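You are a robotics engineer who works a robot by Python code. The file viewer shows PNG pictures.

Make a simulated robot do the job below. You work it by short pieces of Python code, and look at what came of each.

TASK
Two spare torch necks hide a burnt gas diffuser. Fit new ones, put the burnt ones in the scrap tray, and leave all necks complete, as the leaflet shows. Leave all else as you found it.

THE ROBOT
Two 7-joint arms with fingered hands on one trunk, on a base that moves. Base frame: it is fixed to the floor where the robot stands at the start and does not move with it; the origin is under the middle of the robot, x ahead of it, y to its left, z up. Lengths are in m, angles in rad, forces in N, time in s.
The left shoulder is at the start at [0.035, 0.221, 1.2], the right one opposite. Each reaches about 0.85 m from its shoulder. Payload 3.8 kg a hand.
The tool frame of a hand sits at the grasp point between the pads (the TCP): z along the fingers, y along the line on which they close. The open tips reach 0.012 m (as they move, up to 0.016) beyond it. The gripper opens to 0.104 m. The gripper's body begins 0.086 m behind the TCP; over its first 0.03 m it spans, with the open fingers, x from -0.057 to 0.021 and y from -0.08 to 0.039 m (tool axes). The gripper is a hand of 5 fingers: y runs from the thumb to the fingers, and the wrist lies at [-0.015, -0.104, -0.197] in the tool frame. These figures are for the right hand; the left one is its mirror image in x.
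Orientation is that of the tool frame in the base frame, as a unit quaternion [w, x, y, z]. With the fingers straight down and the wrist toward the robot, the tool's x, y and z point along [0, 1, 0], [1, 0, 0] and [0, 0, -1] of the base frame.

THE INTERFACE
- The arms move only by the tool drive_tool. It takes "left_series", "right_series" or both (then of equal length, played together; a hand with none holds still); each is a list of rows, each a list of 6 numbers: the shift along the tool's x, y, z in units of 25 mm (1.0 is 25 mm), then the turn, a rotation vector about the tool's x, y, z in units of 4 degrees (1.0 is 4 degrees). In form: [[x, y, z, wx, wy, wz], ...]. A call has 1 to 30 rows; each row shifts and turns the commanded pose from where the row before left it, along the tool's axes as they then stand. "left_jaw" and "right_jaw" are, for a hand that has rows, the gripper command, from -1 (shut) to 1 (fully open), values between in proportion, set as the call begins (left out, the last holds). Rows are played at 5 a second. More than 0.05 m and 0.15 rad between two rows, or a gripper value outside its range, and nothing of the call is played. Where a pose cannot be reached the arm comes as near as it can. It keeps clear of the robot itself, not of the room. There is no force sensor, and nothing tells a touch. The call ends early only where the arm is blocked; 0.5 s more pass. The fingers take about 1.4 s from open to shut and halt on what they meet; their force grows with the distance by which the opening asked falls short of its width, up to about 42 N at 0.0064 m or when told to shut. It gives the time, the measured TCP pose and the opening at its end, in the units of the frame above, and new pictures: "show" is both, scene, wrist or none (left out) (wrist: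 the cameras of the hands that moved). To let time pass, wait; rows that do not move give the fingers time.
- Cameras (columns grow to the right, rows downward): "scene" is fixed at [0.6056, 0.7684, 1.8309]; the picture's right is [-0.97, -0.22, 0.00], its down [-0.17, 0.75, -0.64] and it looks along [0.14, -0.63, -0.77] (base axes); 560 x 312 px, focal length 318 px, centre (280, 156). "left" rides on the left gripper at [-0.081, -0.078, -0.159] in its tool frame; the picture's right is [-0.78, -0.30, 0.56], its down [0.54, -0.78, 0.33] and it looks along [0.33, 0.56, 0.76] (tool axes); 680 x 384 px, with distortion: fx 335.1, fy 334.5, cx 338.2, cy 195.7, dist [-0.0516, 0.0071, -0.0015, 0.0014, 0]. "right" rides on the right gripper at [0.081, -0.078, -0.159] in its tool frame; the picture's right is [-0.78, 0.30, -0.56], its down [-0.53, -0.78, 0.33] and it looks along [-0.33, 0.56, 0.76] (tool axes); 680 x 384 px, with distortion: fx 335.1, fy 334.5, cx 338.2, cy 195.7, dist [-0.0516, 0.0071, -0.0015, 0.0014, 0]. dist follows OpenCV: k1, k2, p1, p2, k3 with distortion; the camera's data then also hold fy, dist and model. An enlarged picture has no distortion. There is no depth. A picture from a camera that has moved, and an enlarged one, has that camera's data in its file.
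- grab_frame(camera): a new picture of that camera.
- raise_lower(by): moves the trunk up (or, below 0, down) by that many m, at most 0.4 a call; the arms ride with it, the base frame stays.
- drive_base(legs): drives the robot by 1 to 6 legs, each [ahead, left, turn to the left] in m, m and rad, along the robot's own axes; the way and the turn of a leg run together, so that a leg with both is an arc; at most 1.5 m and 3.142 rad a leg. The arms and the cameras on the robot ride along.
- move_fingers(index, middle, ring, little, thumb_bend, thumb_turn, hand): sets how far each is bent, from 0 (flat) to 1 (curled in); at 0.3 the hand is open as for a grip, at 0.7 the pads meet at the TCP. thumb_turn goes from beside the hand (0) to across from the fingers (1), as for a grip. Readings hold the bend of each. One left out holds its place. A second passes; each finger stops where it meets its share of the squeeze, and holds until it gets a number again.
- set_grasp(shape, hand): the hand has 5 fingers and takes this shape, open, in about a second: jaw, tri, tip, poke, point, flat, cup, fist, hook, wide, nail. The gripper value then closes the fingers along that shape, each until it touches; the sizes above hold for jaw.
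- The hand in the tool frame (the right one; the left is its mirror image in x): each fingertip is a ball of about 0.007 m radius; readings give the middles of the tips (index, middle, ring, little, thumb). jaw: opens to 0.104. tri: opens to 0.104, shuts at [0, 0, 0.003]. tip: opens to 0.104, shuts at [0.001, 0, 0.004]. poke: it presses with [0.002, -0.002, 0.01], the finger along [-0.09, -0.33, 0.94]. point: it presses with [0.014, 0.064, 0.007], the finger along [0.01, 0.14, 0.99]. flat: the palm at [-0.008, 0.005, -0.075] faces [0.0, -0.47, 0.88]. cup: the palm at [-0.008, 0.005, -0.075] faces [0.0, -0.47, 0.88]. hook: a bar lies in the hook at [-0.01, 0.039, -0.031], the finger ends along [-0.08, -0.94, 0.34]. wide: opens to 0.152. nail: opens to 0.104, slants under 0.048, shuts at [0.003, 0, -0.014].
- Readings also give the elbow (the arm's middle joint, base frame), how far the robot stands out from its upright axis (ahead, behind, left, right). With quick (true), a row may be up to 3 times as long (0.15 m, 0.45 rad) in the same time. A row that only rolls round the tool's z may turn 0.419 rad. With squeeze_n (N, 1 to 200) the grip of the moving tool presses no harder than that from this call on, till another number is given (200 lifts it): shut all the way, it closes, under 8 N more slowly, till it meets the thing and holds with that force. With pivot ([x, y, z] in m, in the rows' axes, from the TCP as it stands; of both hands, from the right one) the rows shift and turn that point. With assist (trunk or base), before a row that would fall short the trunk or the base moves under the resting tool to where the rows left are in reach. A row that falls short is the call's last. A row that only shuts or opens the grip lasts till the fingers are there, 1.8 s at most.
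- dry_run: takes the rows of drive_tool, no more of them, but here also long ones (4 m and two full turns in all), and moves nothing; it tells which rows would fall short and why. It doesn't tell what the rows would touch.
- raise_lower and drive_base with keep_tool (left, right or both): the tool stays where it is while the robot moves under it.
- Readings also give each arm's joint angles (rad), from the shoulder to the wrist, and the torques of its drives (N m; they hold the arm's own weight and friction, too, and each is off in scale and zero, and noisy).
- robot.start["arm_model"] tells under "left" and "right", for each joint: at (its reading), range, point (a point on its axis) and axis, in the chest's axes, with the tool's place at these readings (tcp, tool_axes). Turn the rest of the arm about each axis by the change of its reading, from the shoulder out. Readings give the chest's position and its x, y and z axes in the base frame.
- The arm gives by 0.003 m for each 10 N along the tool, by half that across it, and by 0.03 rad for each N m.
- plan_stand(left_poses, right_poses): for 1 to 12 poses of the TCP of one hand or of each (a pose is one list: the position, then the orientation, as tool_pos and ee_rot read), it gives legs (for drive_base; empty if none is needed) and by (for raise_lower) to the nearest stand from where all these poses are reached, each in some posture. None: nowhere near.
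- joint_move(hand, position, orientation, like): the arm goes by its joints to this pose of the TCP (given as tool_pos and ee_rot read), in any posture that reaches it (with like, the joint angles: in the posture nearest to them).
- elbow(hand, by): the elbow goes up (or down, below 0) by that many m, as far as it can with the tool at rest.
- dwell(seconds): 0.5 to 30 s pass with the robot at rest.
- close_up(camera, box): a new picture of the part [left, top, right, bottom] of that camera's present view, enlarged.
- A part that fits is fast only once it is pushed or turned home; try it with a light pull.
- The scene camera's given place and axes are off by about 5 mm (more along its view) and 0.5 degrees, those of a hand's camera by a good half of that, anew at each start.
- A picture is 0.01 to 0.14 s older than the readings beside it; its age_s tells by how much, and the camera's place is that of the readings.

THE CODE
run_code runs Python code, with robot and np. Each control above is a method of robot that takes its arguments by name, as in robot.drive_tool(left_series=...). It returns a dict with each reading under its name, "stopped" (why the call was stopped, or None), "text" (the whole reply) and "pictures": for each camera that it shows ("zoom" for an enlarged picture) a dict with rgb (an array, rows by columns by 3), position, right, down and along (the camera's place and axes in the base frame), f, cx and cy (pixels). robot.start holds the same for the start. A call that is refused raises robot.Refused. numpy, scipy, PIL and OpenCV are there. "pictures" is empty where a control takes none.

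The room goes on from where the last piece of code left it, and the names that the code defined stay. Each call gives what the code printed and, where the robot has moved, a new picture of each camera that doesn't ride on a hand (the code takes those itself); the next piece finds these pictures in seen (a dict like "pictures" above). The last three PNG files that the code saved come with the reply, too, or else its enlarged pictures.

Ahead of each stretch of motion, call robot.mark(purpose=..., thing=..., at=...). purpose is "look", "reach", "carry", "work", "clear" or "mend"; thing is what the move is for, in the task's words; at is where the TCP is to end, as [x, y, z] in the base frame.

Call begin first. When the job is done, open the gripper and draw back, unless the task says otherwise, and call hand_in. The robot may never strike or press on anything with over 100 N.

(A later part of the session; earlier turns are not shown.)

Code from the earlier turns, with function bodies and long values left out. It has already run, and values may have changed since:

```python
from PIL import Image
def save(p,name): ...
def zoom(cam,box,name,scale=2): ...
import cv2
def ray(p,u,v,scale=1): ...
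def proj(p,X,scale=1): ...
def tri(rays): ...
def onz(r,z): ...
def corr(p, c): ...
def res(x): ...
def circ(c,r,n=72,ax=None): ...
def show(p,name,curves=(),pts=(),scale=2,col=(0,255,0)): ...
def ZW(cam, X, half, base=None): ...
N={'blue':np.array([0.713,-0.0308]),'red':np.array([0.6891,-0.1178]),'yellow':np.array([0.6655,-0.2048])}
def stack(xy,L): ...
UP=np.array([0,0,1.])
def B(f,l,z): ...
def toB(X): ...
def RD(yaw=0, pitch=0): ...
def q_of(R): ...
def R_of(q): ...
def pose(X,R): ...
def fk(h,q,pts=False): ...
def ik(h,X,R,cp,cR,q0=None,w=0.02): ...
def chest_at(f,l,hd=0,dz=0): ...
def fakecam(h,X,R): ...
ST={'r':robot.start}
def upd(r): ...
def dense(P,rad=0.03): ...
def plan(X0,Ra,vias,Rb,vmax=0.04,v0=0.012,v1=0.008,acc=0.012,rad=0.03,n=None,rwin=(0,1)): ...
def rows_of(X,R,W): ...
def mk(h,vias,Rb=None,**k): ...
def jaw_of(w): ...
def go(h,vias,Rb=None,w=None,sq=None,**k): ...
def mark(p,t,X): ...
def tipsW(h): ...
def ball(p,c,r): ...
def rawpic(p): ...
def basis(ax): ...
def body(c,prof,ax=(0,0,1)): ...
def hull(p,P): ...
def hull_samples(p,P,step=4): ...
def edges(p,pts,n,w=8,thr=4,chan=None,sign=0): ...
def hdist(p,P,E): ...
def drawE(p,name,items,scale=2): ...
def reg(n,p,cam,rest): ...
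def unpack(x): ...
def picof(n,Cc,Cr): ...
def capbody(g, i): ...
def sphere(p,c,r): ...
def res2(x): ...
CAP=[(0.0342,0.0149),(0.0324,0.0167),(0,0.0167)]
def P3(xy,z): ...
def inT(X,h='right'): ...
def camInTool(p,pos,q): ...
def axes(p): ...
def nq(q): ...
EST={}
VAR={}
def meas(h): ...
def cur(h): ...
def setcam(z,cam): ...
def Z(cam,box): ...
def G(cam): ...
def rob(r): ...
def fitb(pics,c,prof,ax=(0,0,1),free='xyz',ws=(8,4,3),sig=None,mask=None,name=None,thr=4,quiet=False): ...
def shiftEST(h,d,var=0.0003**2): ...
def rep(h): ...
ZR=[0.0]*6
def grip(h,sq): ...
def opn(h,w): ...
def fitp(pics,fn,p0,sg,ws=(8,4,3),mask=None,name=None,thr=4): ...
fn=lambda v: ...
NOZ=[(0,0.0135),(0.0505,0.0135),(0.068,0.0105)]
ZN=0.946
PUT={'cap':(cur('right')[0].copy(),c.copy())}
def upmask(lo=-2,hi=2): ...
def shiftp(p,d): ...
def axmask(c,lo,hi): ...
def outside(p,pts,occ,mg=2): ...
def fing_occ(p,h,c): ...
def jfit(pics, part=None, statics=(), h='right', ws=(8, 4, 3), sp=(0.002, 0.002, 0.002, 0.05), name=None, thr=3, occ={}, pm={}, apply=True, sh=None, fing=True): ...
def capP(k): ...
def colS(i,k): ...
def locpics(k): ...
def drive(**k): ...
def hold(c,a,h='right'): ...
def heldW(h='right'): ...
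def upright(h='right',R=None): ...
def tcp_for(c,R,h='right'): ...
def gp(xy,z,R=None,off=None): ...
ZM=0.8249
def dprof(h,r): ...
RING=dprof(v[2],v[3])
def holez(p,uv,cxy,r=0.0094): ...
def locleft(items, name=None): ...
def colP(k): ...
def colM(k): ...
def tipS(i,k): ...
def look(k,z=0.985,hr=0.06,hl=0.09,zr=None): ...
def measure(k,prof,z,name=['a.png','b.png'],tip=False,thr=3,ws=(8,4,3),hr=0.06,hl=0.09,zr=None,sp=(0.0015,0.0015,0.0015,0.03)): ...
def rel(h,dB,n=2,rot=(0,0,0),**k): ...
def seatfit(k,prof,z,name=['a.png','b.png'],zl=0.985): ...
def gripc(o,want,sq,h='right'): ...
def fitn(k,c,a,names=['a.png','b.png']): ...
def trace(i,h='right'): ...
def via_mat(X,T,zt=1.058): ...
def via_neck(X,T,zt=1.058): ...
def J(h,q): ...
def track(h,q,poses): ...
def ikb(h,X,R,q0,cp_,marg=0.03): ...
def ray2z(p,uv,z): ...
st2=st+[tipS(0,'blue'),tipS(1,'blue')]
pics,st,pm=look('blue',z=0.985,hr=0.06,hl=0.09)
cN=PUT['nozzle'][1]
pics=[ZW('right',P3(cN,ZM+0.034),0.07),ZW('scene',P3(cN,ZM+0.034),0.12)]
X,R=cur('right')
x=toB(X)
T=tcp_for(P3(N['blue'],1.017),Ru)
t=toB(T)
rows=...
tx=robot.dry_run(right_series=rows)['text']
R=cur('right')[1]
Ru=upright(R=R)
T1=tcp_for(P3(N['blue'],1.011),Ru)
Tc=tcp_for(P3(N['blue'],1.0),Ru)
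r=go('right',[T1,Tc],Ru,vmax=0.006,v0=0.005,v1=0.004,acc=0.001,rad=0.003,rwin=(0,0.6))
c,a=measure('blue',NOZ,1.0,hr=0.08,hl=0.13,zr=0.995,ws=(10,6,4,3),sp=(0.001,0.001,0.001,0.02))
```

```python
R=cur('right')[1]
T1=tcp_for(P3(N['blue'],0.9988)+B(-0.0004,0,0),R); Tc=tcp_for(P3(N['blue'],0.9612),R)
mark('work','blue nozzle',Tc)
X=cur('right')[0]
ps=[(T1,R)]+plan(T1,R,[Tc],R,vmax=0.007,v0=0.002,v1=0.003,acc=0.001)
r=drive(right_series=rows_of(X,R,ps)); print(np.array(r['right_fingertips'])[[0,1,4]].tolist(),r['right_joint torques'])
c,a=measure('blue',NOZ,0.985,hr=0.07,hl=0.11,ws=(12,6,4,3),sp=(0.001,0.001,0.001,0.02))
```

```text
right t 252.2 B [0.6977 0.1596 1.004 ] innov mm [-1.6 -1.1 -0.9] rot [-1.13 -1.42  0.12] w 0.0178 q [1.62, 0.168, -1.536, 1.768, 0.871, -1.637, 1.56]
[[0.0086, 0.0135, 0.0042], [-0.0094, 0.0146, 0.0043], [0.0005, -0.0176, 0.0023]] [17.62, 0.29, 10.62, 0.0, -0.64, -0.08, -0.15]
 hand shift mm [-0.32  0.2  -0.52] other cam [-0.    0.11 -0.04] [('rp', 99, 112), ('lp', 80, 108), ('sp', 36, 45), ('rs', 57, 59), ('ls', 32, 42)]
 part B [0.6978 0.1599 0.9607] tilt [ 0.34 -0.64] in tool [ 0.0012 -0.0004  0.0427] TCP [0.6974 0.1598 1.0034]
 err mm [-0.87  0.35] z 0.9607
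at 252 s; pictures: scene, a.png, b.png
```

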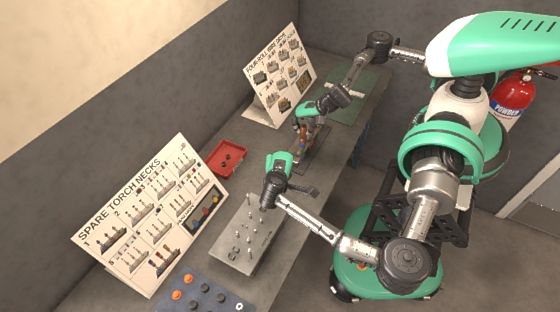

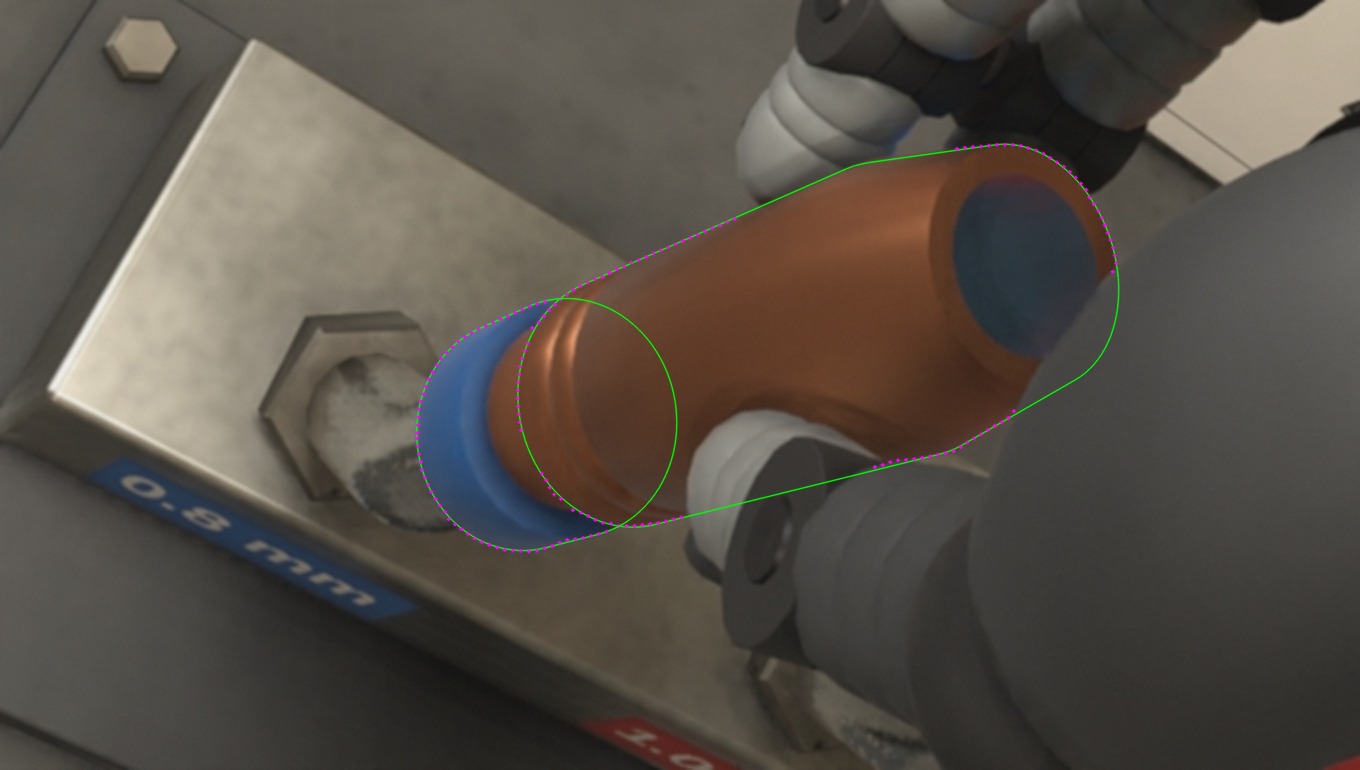

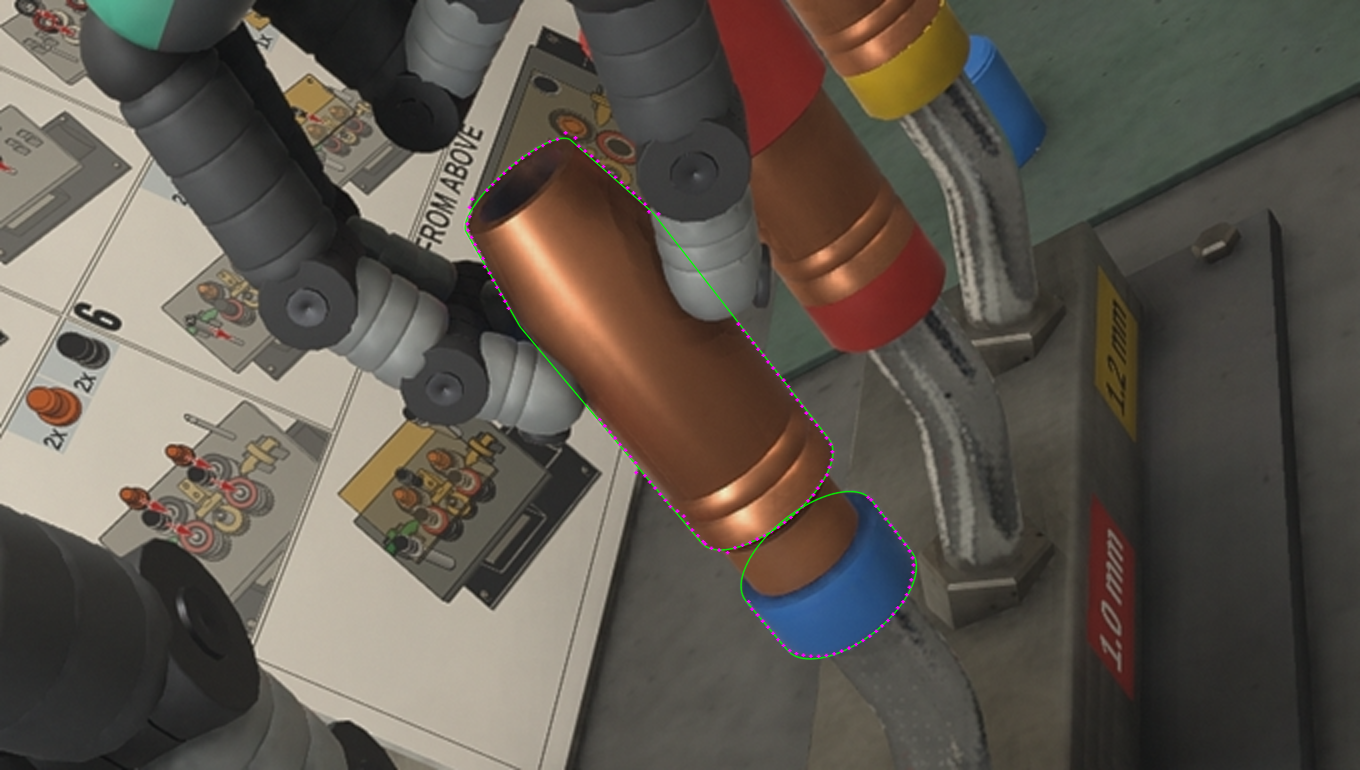

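```python
X,R=cur('right')
T1=tcp_for(P3(N['blue'],0.9595)+B(0,0.0001,0),R); T2=tcp_for(P3(N['blue'],0.951)+B(0,0.0003,0),R); Tc=tcp_for(P3(N['blue'],0.9405)+B(0,0.0016,0),R)
mark('work','blue nozzle',Tc)
ps=[(T1,R)]+plan(T1,R,[T2,Tc],R,vmax=0.003,v0=0.003,v1=0.0015,acc=0.001,rad=0.002)
r=drive(right_series=rows_of(X,R,ps),squeeze_n=24)
c,a=fitn('blue',P3(N['blue'],0.948),UP+B(0,-0.02,0))
```

```text
!! large deviation right [ 0.0009 -0.0014  0.0037]
right t 254.3 B [0.6995 0.16   0.987 ] innov mm [ 1.2 -1.1  3.7] rot [-1.36 -1.31  0.29] w 0.0186 q [1.6, 0.162, -1.571, 1.754, 0.843, -1.606, 1.578]
 hand shift mm [0.36 0.62 0.19] other cam [-0.3  -0.27  0.17] [('rs', 49, 61), ('ls', 24, 42)]
 TCP [0.6999 0.1606 0.9872]
 hand shift mm [-0.06  0.03  0.17] other cam [-0.19 -0.28  0.32] [('rp', 106, 117), ('lp', 79, 106), ('sp', 45, 46), ('rs', 48, 51), ('ls', 18, 37)]
 part B [0.6993 0.1596 0.9459] tilt [2.03 0.66] in tool [-0.0001 -0.0014  0.0414] TCP [0.6998 0.1606 0.9874]
grip pt in tool [-0.0005  0.0008  0.004 ] cmd [0.6983 0.161  0.9832] [[0.0103, 0.0134, 0.0033], [-0.0075, 0.0159, 0.0023], [-0.0011, -0.0168, 0.002]] [12.5, 0.23, 6.3, -0.13, 0.16, 0.56, -0.15]
at 254 s; pictures: scene, a.png, b.png
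```

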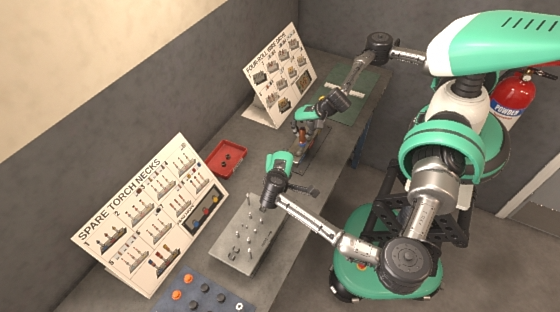

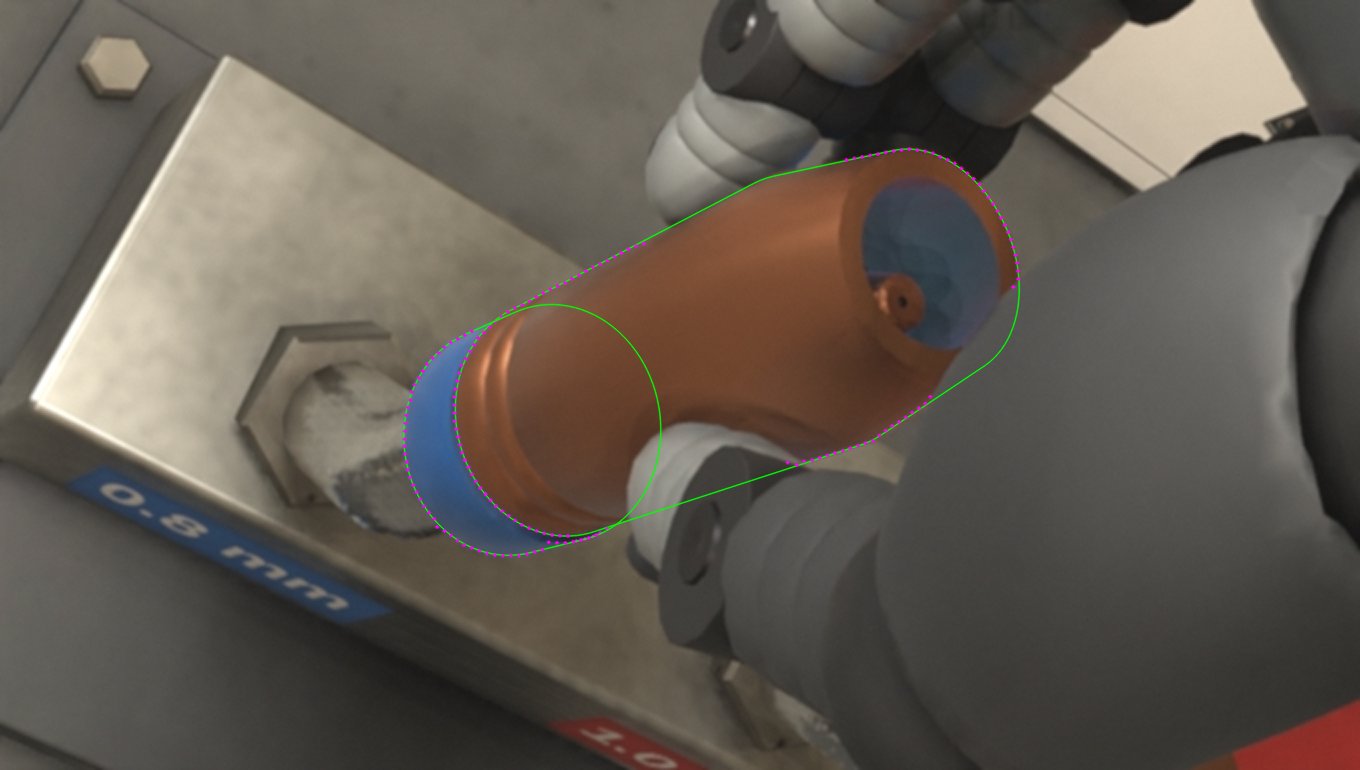

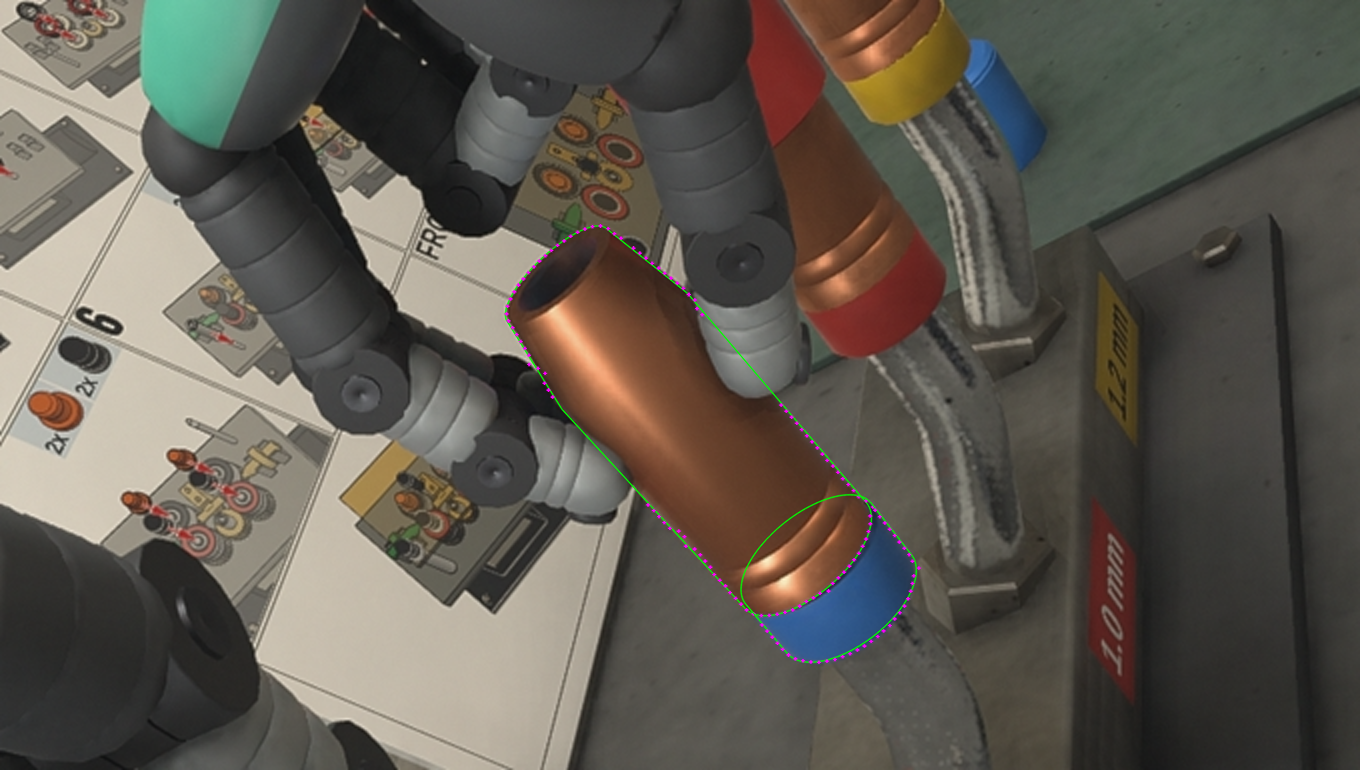

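```python
d=(-0.0024,-0.0005,-0.0012); Tc=Tc+B(*d)
mark('work','blue nozzle',Tc)
r=rel('right',d,n=3)
c,a=fitn('blue',P3(N['blue'],0.946),UP+B(0.005,0.005,0))
p=ZW('left',P3(N['blue'],0.947),0.035); show(p,'c.png')
```

```text
right t 255.1 B [0.6976 0.1603 0.9865] innov mm [0.6 0.7 1.4] rot [-1.6  -1.09  0.14] w 0.0184 q [1.599, 0.166, -1.571, 1.763, 0.84, -1.606, 1.581]
 hand shift mm [0.82 0.3  0.27] other cam [-0.29 -0.12 -0.03] [('rs', 50, 62), ('ls', 32, 42)]
 TCP [0.6984 0.1606 0.9868]
 hand shift mm [-0.15  0.18  0.56] other cam [-0.27 -0.08 -0.04] [('rp', 102, 114), ('lp', 73, 107), ('sp', 45, 47), ('rs', 47, 50), ('ls', 27, 37)]
 part B [0.6993 0.1597 0.946 ] tilt [ 0.5  -0.15] in tool [-0.0003 -0.0001  0.0414] TCP [0.6982 0.1608 0.9874]
grip pt in tool [-0.0011  0.0013  0.0041] cmd [0.6959 0.1605 0.982 ] [[0.0089, 0.0143, 0.0042], [-0.0086, 0.0153, 0.0025], [-0.002, -0.0174, 0.002]] [12.47, 0.56, 5.4, 0.23, 0.48, -0.57, -0.26]
at 255 s; pictures: scene, a.png, b.png, c.png
```

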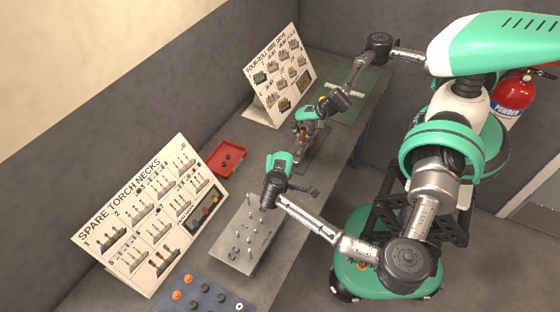

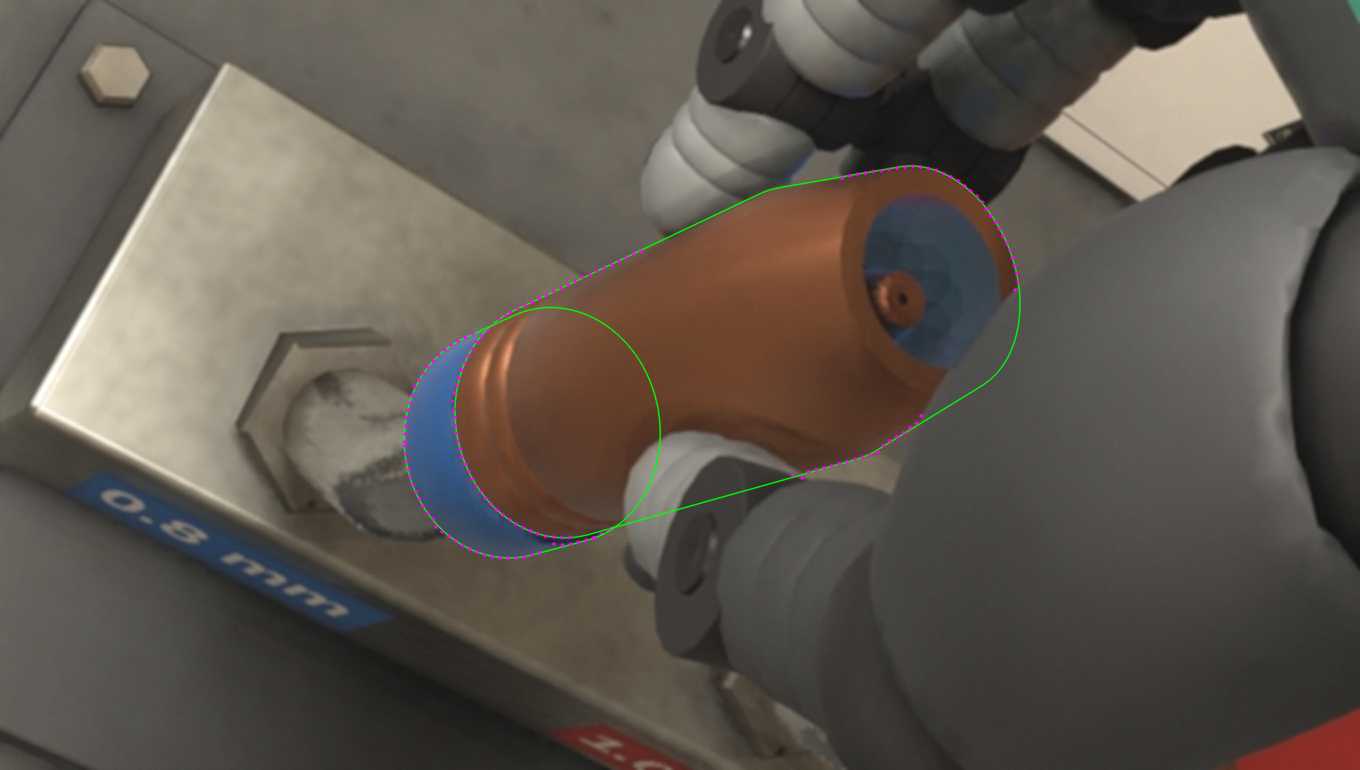

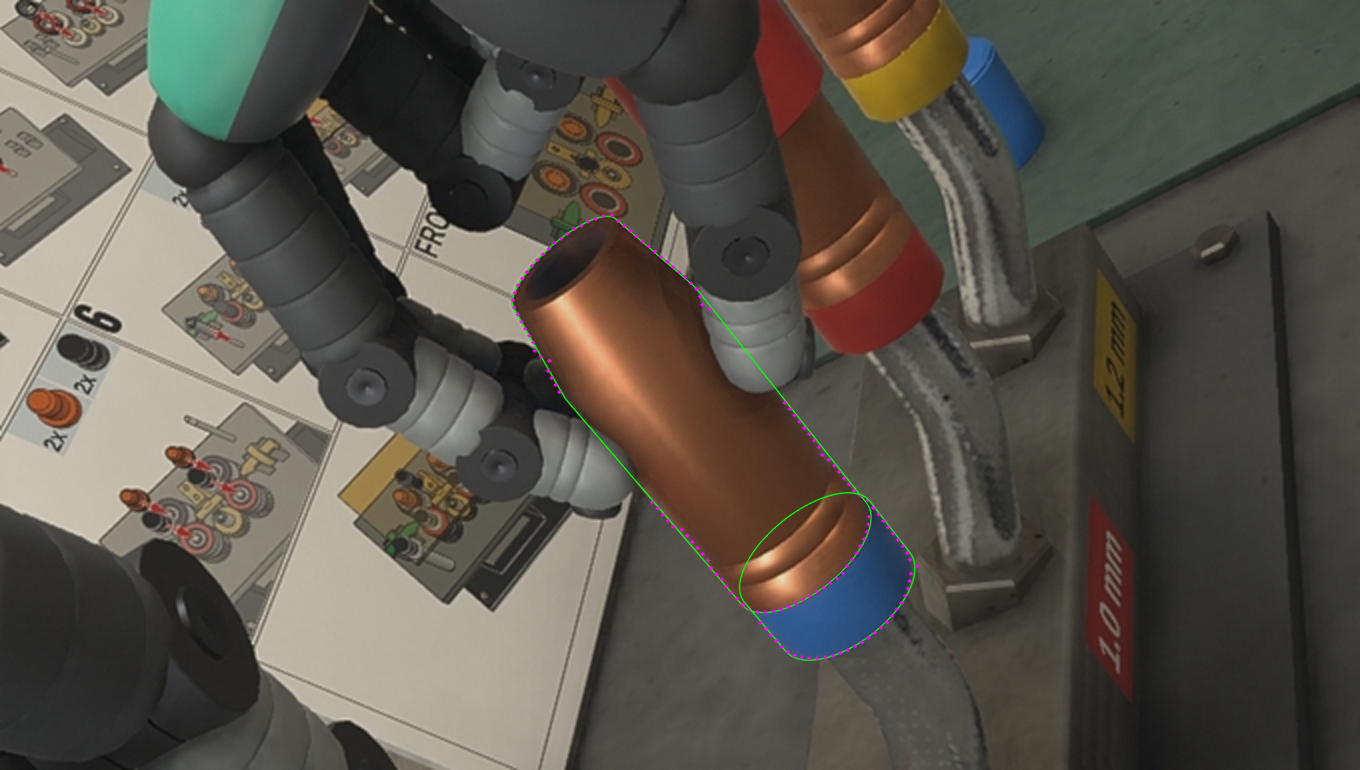

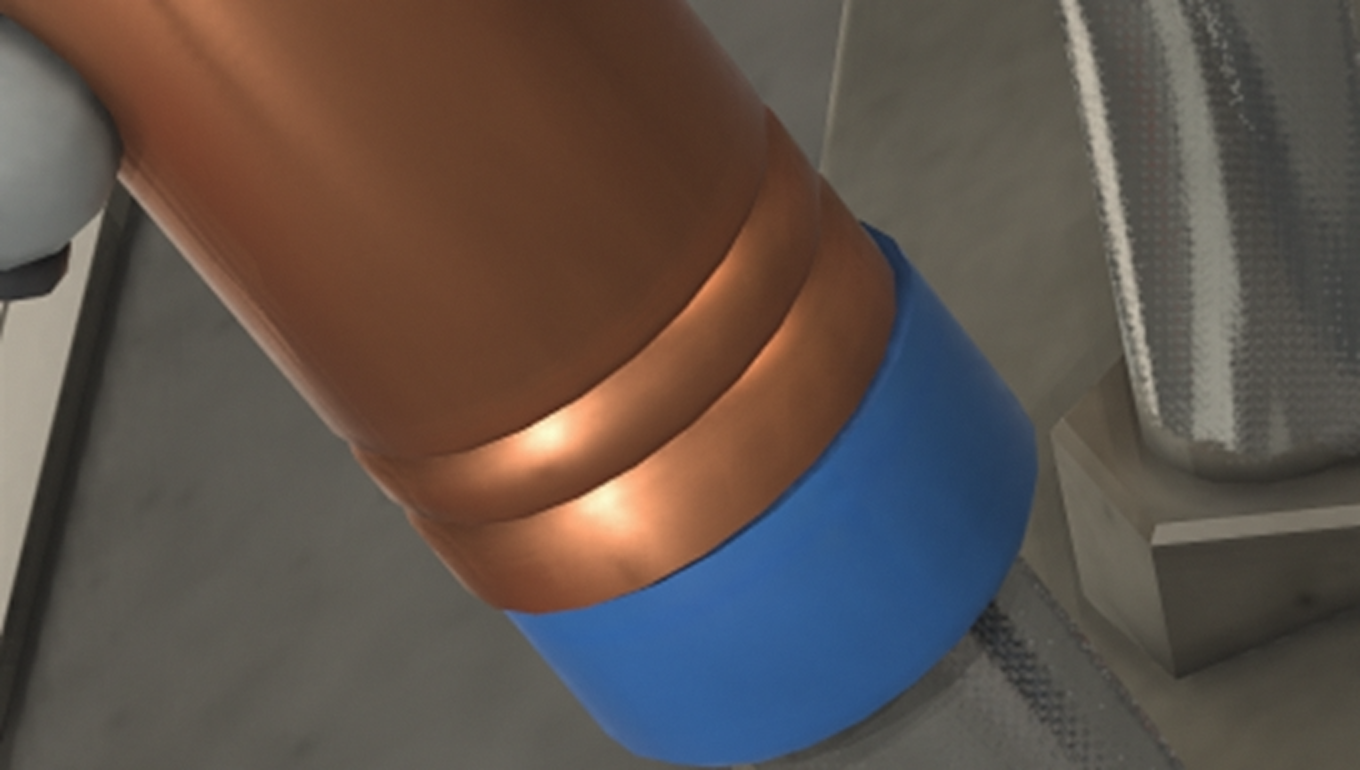

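```python
d=(0.0012,0.0,0.0088); Tc=Tc+B(*d)
mark('work','blue nozzle',Tc)
r=rel('right',d,n=4)
c,a=fitn('blue',P3(N['blue'],0.947),UP)
p=ZW('left',P3(N['blue'],0.947),0.035); show(p,'c.png')
```

```text
!! large deviation right [-0.0004 -0.0006 -0.0067]
right t 256.2 B [0.6992 0.1601 0.9895] innov mm [-0.3 -0.7 -6.7] rot [-1.08 -1.43 -0.  ] w 0.0177 q [1.602, 0.164, -1.564, 1.761, 0.85, -1.611, 1.571]
 hand shift mm [-0.18  0.48 -0.73] other cam [ 0.28  0.26 -0.15] [('rs', 51, 62), ('ls', 33, 42)]
 TCP [0.699  0.1605 0.9888]
 hand shift mm [-0.01 -0.   -0.09] other cam [ 0.37  0.32 -0.11] [('rp', 90, 113), ('lp', 71, 107), ('sp', 41, 46), ('rs', 48, 52), ('ls', 29, 38)]
 part B [0.6991 0.1599 0.9465] tilt [0.32 0.05] in tool [ 0.0004 -0.0007  0.0422] TCP [0.699  0.1605 0.9887]
grip pt in tool [-0.0005  0.0002  0.004 ] cmd [0.6971 0.1605 0.9908] [[0.0077, 0.014, 0.0039], [-0.0089, 0.0146, 0.0042], [-0.0005, -0.018, 0.0024]] [20.96, 0.31, 14.09, 0.19, -1.1, -0.31, -0.04]
at 256 s; pictures: scene, a.png, b.png, c.png
```

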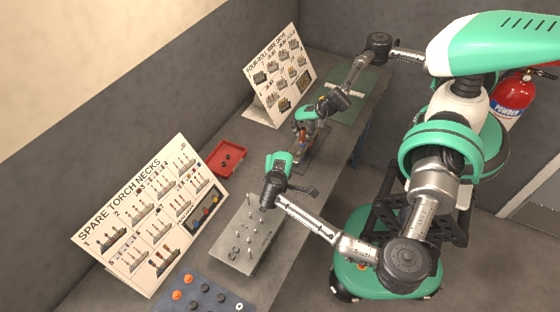

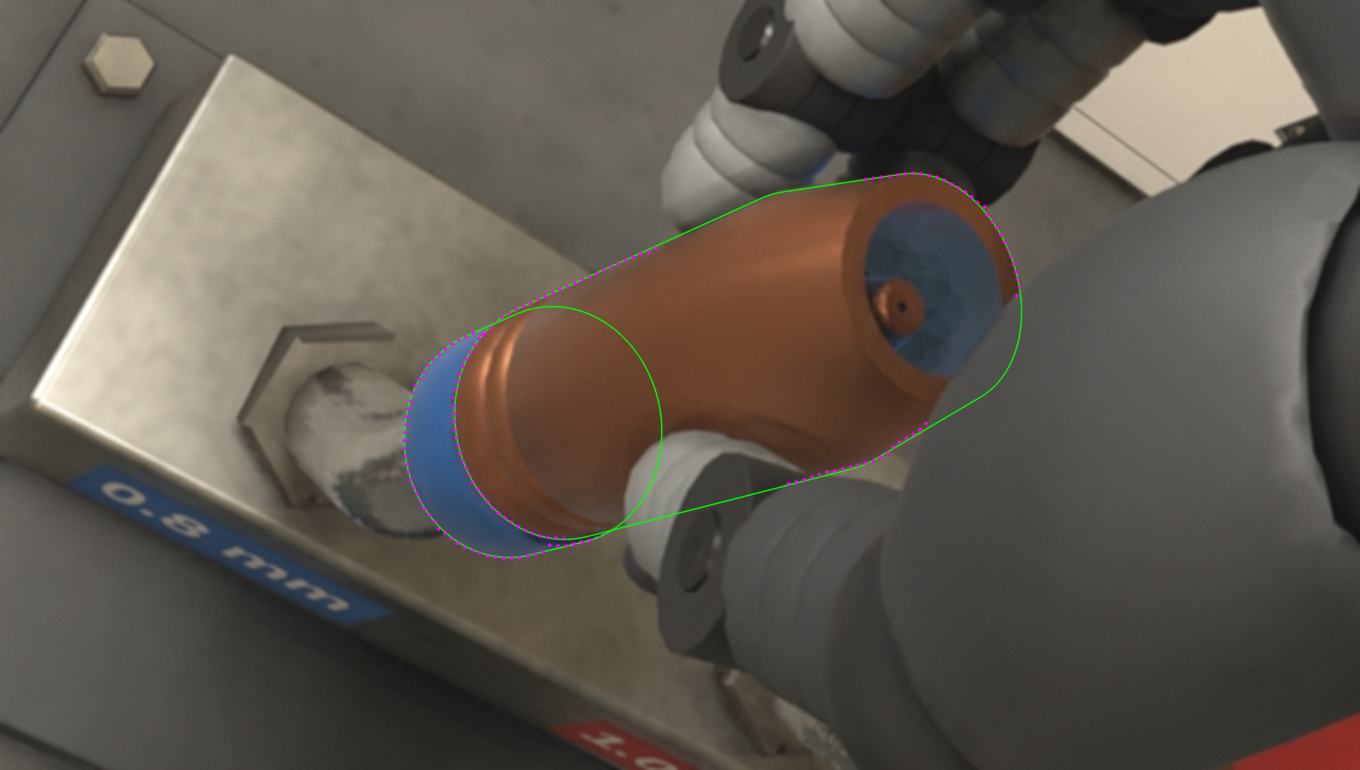

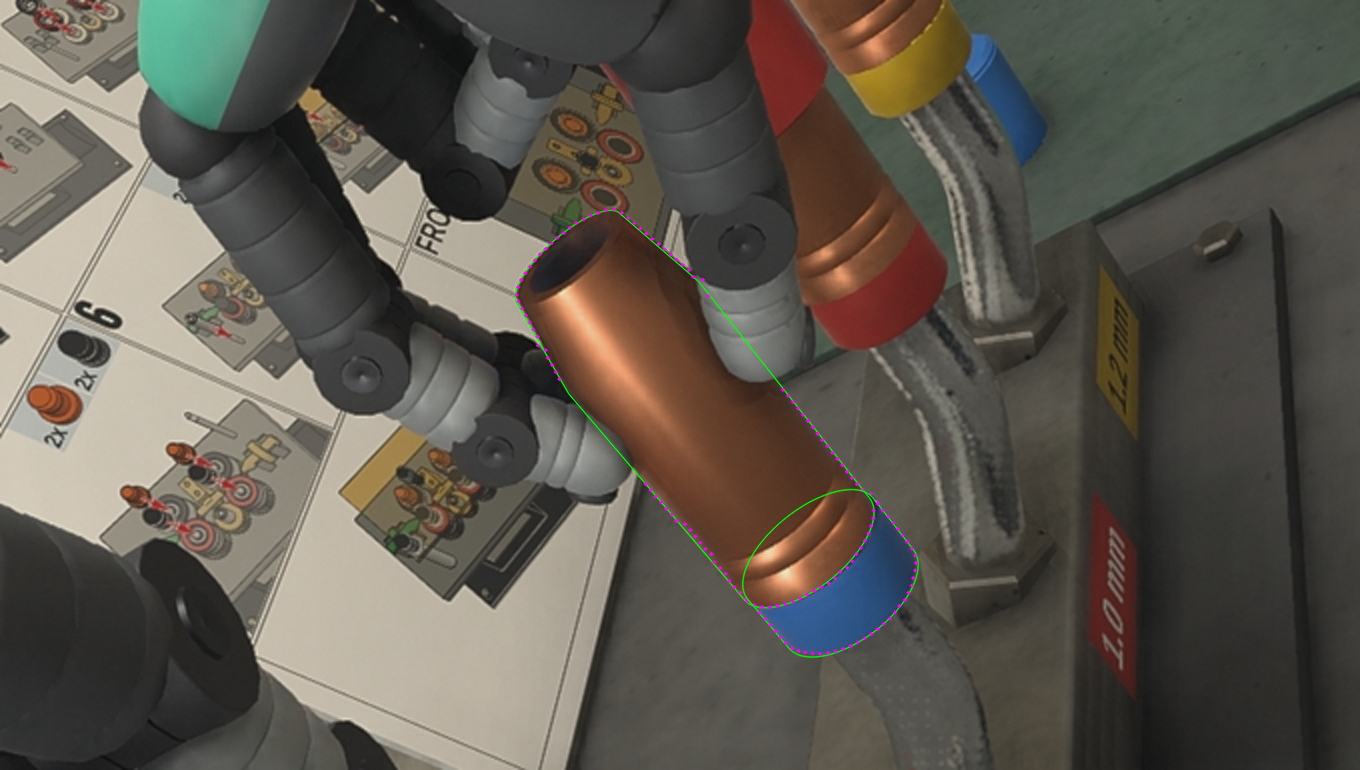

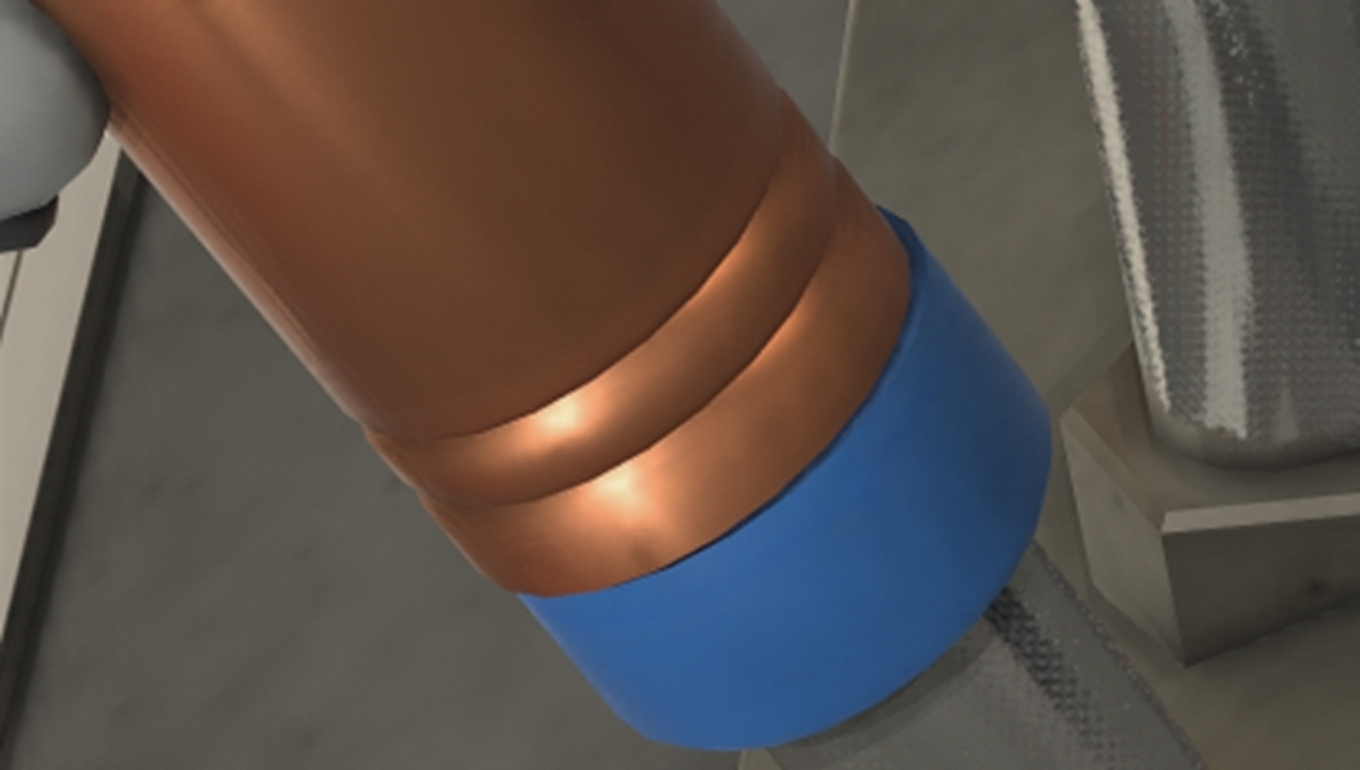

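```python
cp=np.array(ST['r']['chest position']); cA=np.array(ST['r']['chest axes']).T
def force(q,t1,t0):
    Jm=J('right',np.array(q)); Jv=cA@Jm[:3]; dt=np.array(t1)-np.array(t0)
    w=np.array([0.4,0.4,0.4,0.4,0.15,0.15,0.1])
    F=np.linalg.lstsq(Jv.T/w[:,None],dt/w,rcond=None)[0]; return toB(F).round(1),(dt-Jv.T@F).round(2)
q=ST['r']['right_joint angles']; t0=[17.62,0.29,10.62,0.0,-0.64,-0.08,-0.15]
print('pull',force(q,ST['r']['right_joint torques'],t0))
print('press1',force(q,[12.5,0.23,6.3,-0.13,0.16,0.56,-0.15],t0))
print('press2',force(q,[12.47,0.56,5.4,0.23,0.48,-0.57,-0.26],t0))
qr=[1.274,0.4,-1.243,1.972,0.663,-1.778,1.306]; t0r=[16.43,-0.29,9.41,1.17,-0.48,0.15,-0.11]
print('red pull',force(qr,[17.39,-0.44,10.5,1.69,-0.33,-0.19,-0.16],t0r)); print('red press',force(qr,[10.22,0.65,3.89,-0.02,0.47,-0.99,-0.26],t0r),force(qr,[12.82,-0.01,5.7,0.44,0.24,-0.22,-0.2],t0r))
b=G('left'); ims=[ZW('left',P3(N[k],0.947),0.035,b)['rgb'] for k in ['red','yellow']]+[ZW('right',P3(N['blue'],0.947),0.035)['rgb']]
Image.fromarray(np.vstack([cv2.resize(i,None,fx=1.4,fy=1.4,interpolation=cv2.INTER_CUBIC) for i in ims])).save('a.png')
```

```text
pull (array([-1.8, -1.4,  9. ]), array([-0.06,  0.16,  0.37, -0.4 ,  0.15,  0.  ,  0.11]))
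press1 (array([  2.6,   3.2, -13. ]), array([-0.16,  0.28, -0.03,  0.54, -0.1 ,  0.04, -0.03]))
press2 (array([ -0.4,  -1.3, -11.8]), array([-0.09, -0.4 , -0.42,  0.52, -0.24, -0.13,  0.04]))
red pull (array([-2.5, -1.6,  3.6]), array([-0.02, -0.04,  0.26, -0.3 ,  0.08, -0.  ,  0.01]))
red press (array([ -1.2,  -2.1, -13.1]), array([-0.44, -0.92, -0.51,  0.48, -0.42, -0.25,  0.04])) (array([-0.4, -0. , -8.6]), array([ 0.09, -0.38, -0.54,  0.22, -0.17, -0.09, -0.02]))
at 256 s; pictures: a.png
```

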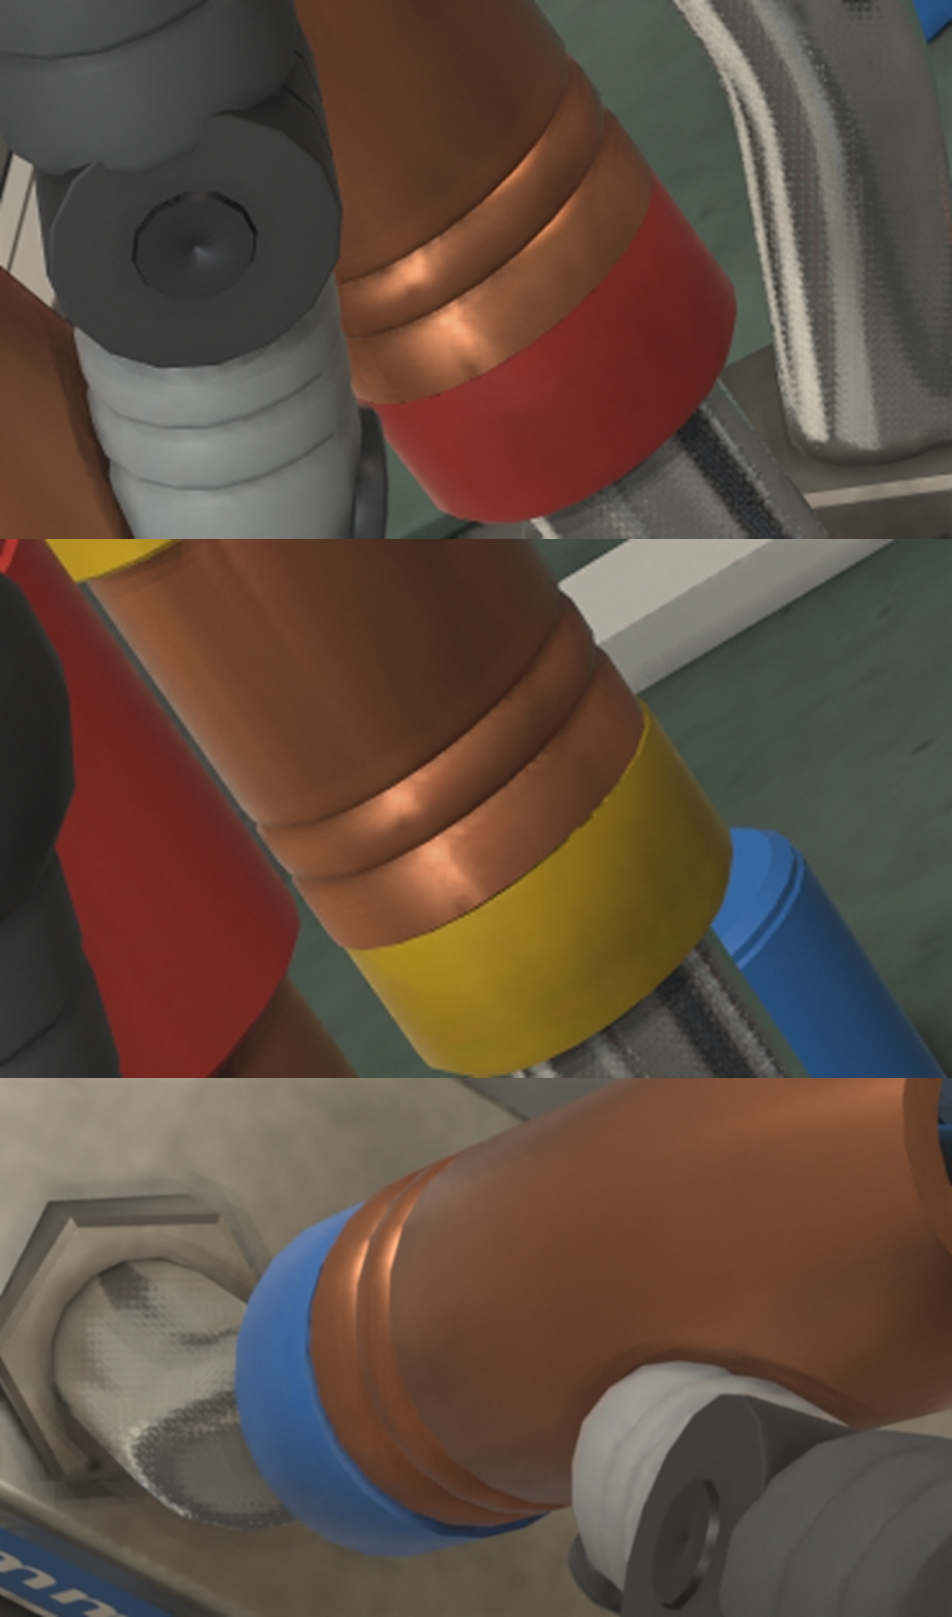

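```python
X,R=cur('right'); EST['right']=(Tc+B(0.0012,0,0),R); VAR['right']=0.001**2
mark('clear','blue nozzle',Tc)
r=drive(right_series=[ZR]*4,right_jaw=jaw_of(0.056))
c,a=fitn('blue',P3(N['blue'],0.946),UP,names=['c.png',None])
cN=c.copy(); aN=a.copy()
assert abs(c[2]-ZN)<0.001
X,R=cur('right'); x=toB(X)
T=gp(PUT['cap'][1],ZM+0.0208,off=(0.0,-0.001,0)); t=toB(T)
rows=mk('right',[B(x[0],x[1],1.06),B(0.715,-0.03,1.058),B(0.738,t[1]+0.03,1.05),B(t[0],t[1],0.95),T],RD(),v0=0.01,v1=0.006,acc=0.011,rad=0.025,rwin=(0.12,0.8))
tx=robot.dry_run(right_series=rows)['text']; assert tx.startswith('every row'),tx
mark('reach','blue cap',T)
r=drive(right_series=rows)
cC=PUT['cap'][1]
pics=[ZW('right',cC+[0,0,0.017],0.05)]
c,a=jfit(pics,(cC,CAP,UP),[],sp=(0.0007,0.0007,0.0001,0.001),sh=0.0015,name=['a.png'],ws=(24,12,6,4,3),apply=True)
```

```text
right t 258.3 B [0.6985 0.1606 0.9916] innov mm [0.3 0.  1. ] rot [-1.23 -1.31  0.1 ] w 0.0552 q [1.604, 0.164, -1.56, 1.759, 0.853, -1.616, 1.571]
 hand shift mm [0.05 0.06 0.29] other cam [-0.08  0.01 -0.05] [('rs', 52, 62), ('ls', 32, 42)]
 TCP [0.6986 0.1606 0.9919]
 hand shift mm [-0.23  0.23  0.74] other cam [-0.04  0.07 -0.07] [('rp', 157, 177), ('lp', 123, 138), ('sp', 59, 62), ('rs', 51, 52), ('ls', 31, 38)]
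 part B [0.6993 0.1598 0.9461] tilt [ 0.72 -0.44] in tool [-0.     -0.0001  0.0465] TCP [0.6983 0.1609 0.9926]
grip pt in tool [-0.0013  0.0014  0.0041] cmd [0.6971 0.1605 0.9908] [[0.0088, 0.0351, 0.0044], [-0.0087, 0.0351, 0.0036], [-0.0001, -0.0358, 0.0028]] [17.27, 0.19, 10.14, 0.1, -0.53, -0.08, -0.11]
right t 262.1 B [ 0.746  -0.1897  0.8448] innov mm [-1.3 -2.8 -1.4] rot [-0.   -0.32 -0.17] w 0.0553 q [1.267, 1.154, -1.588, 1.941, 0.675, -0.909, 1.115]
 hand shift mm [-0.6  -0.5  -0.84] other cam [0. 0. 0.] [('rp', 174, 225)]
 part B [ 0.746  -0.1876  0.8249] tilt [0.   0.02] in tool [0.0027 0.0006 0.019 ] TCP [ 0.7454 -0.1902  0.8439]
at 262 s; pictures: scene, c.png, a.png
```

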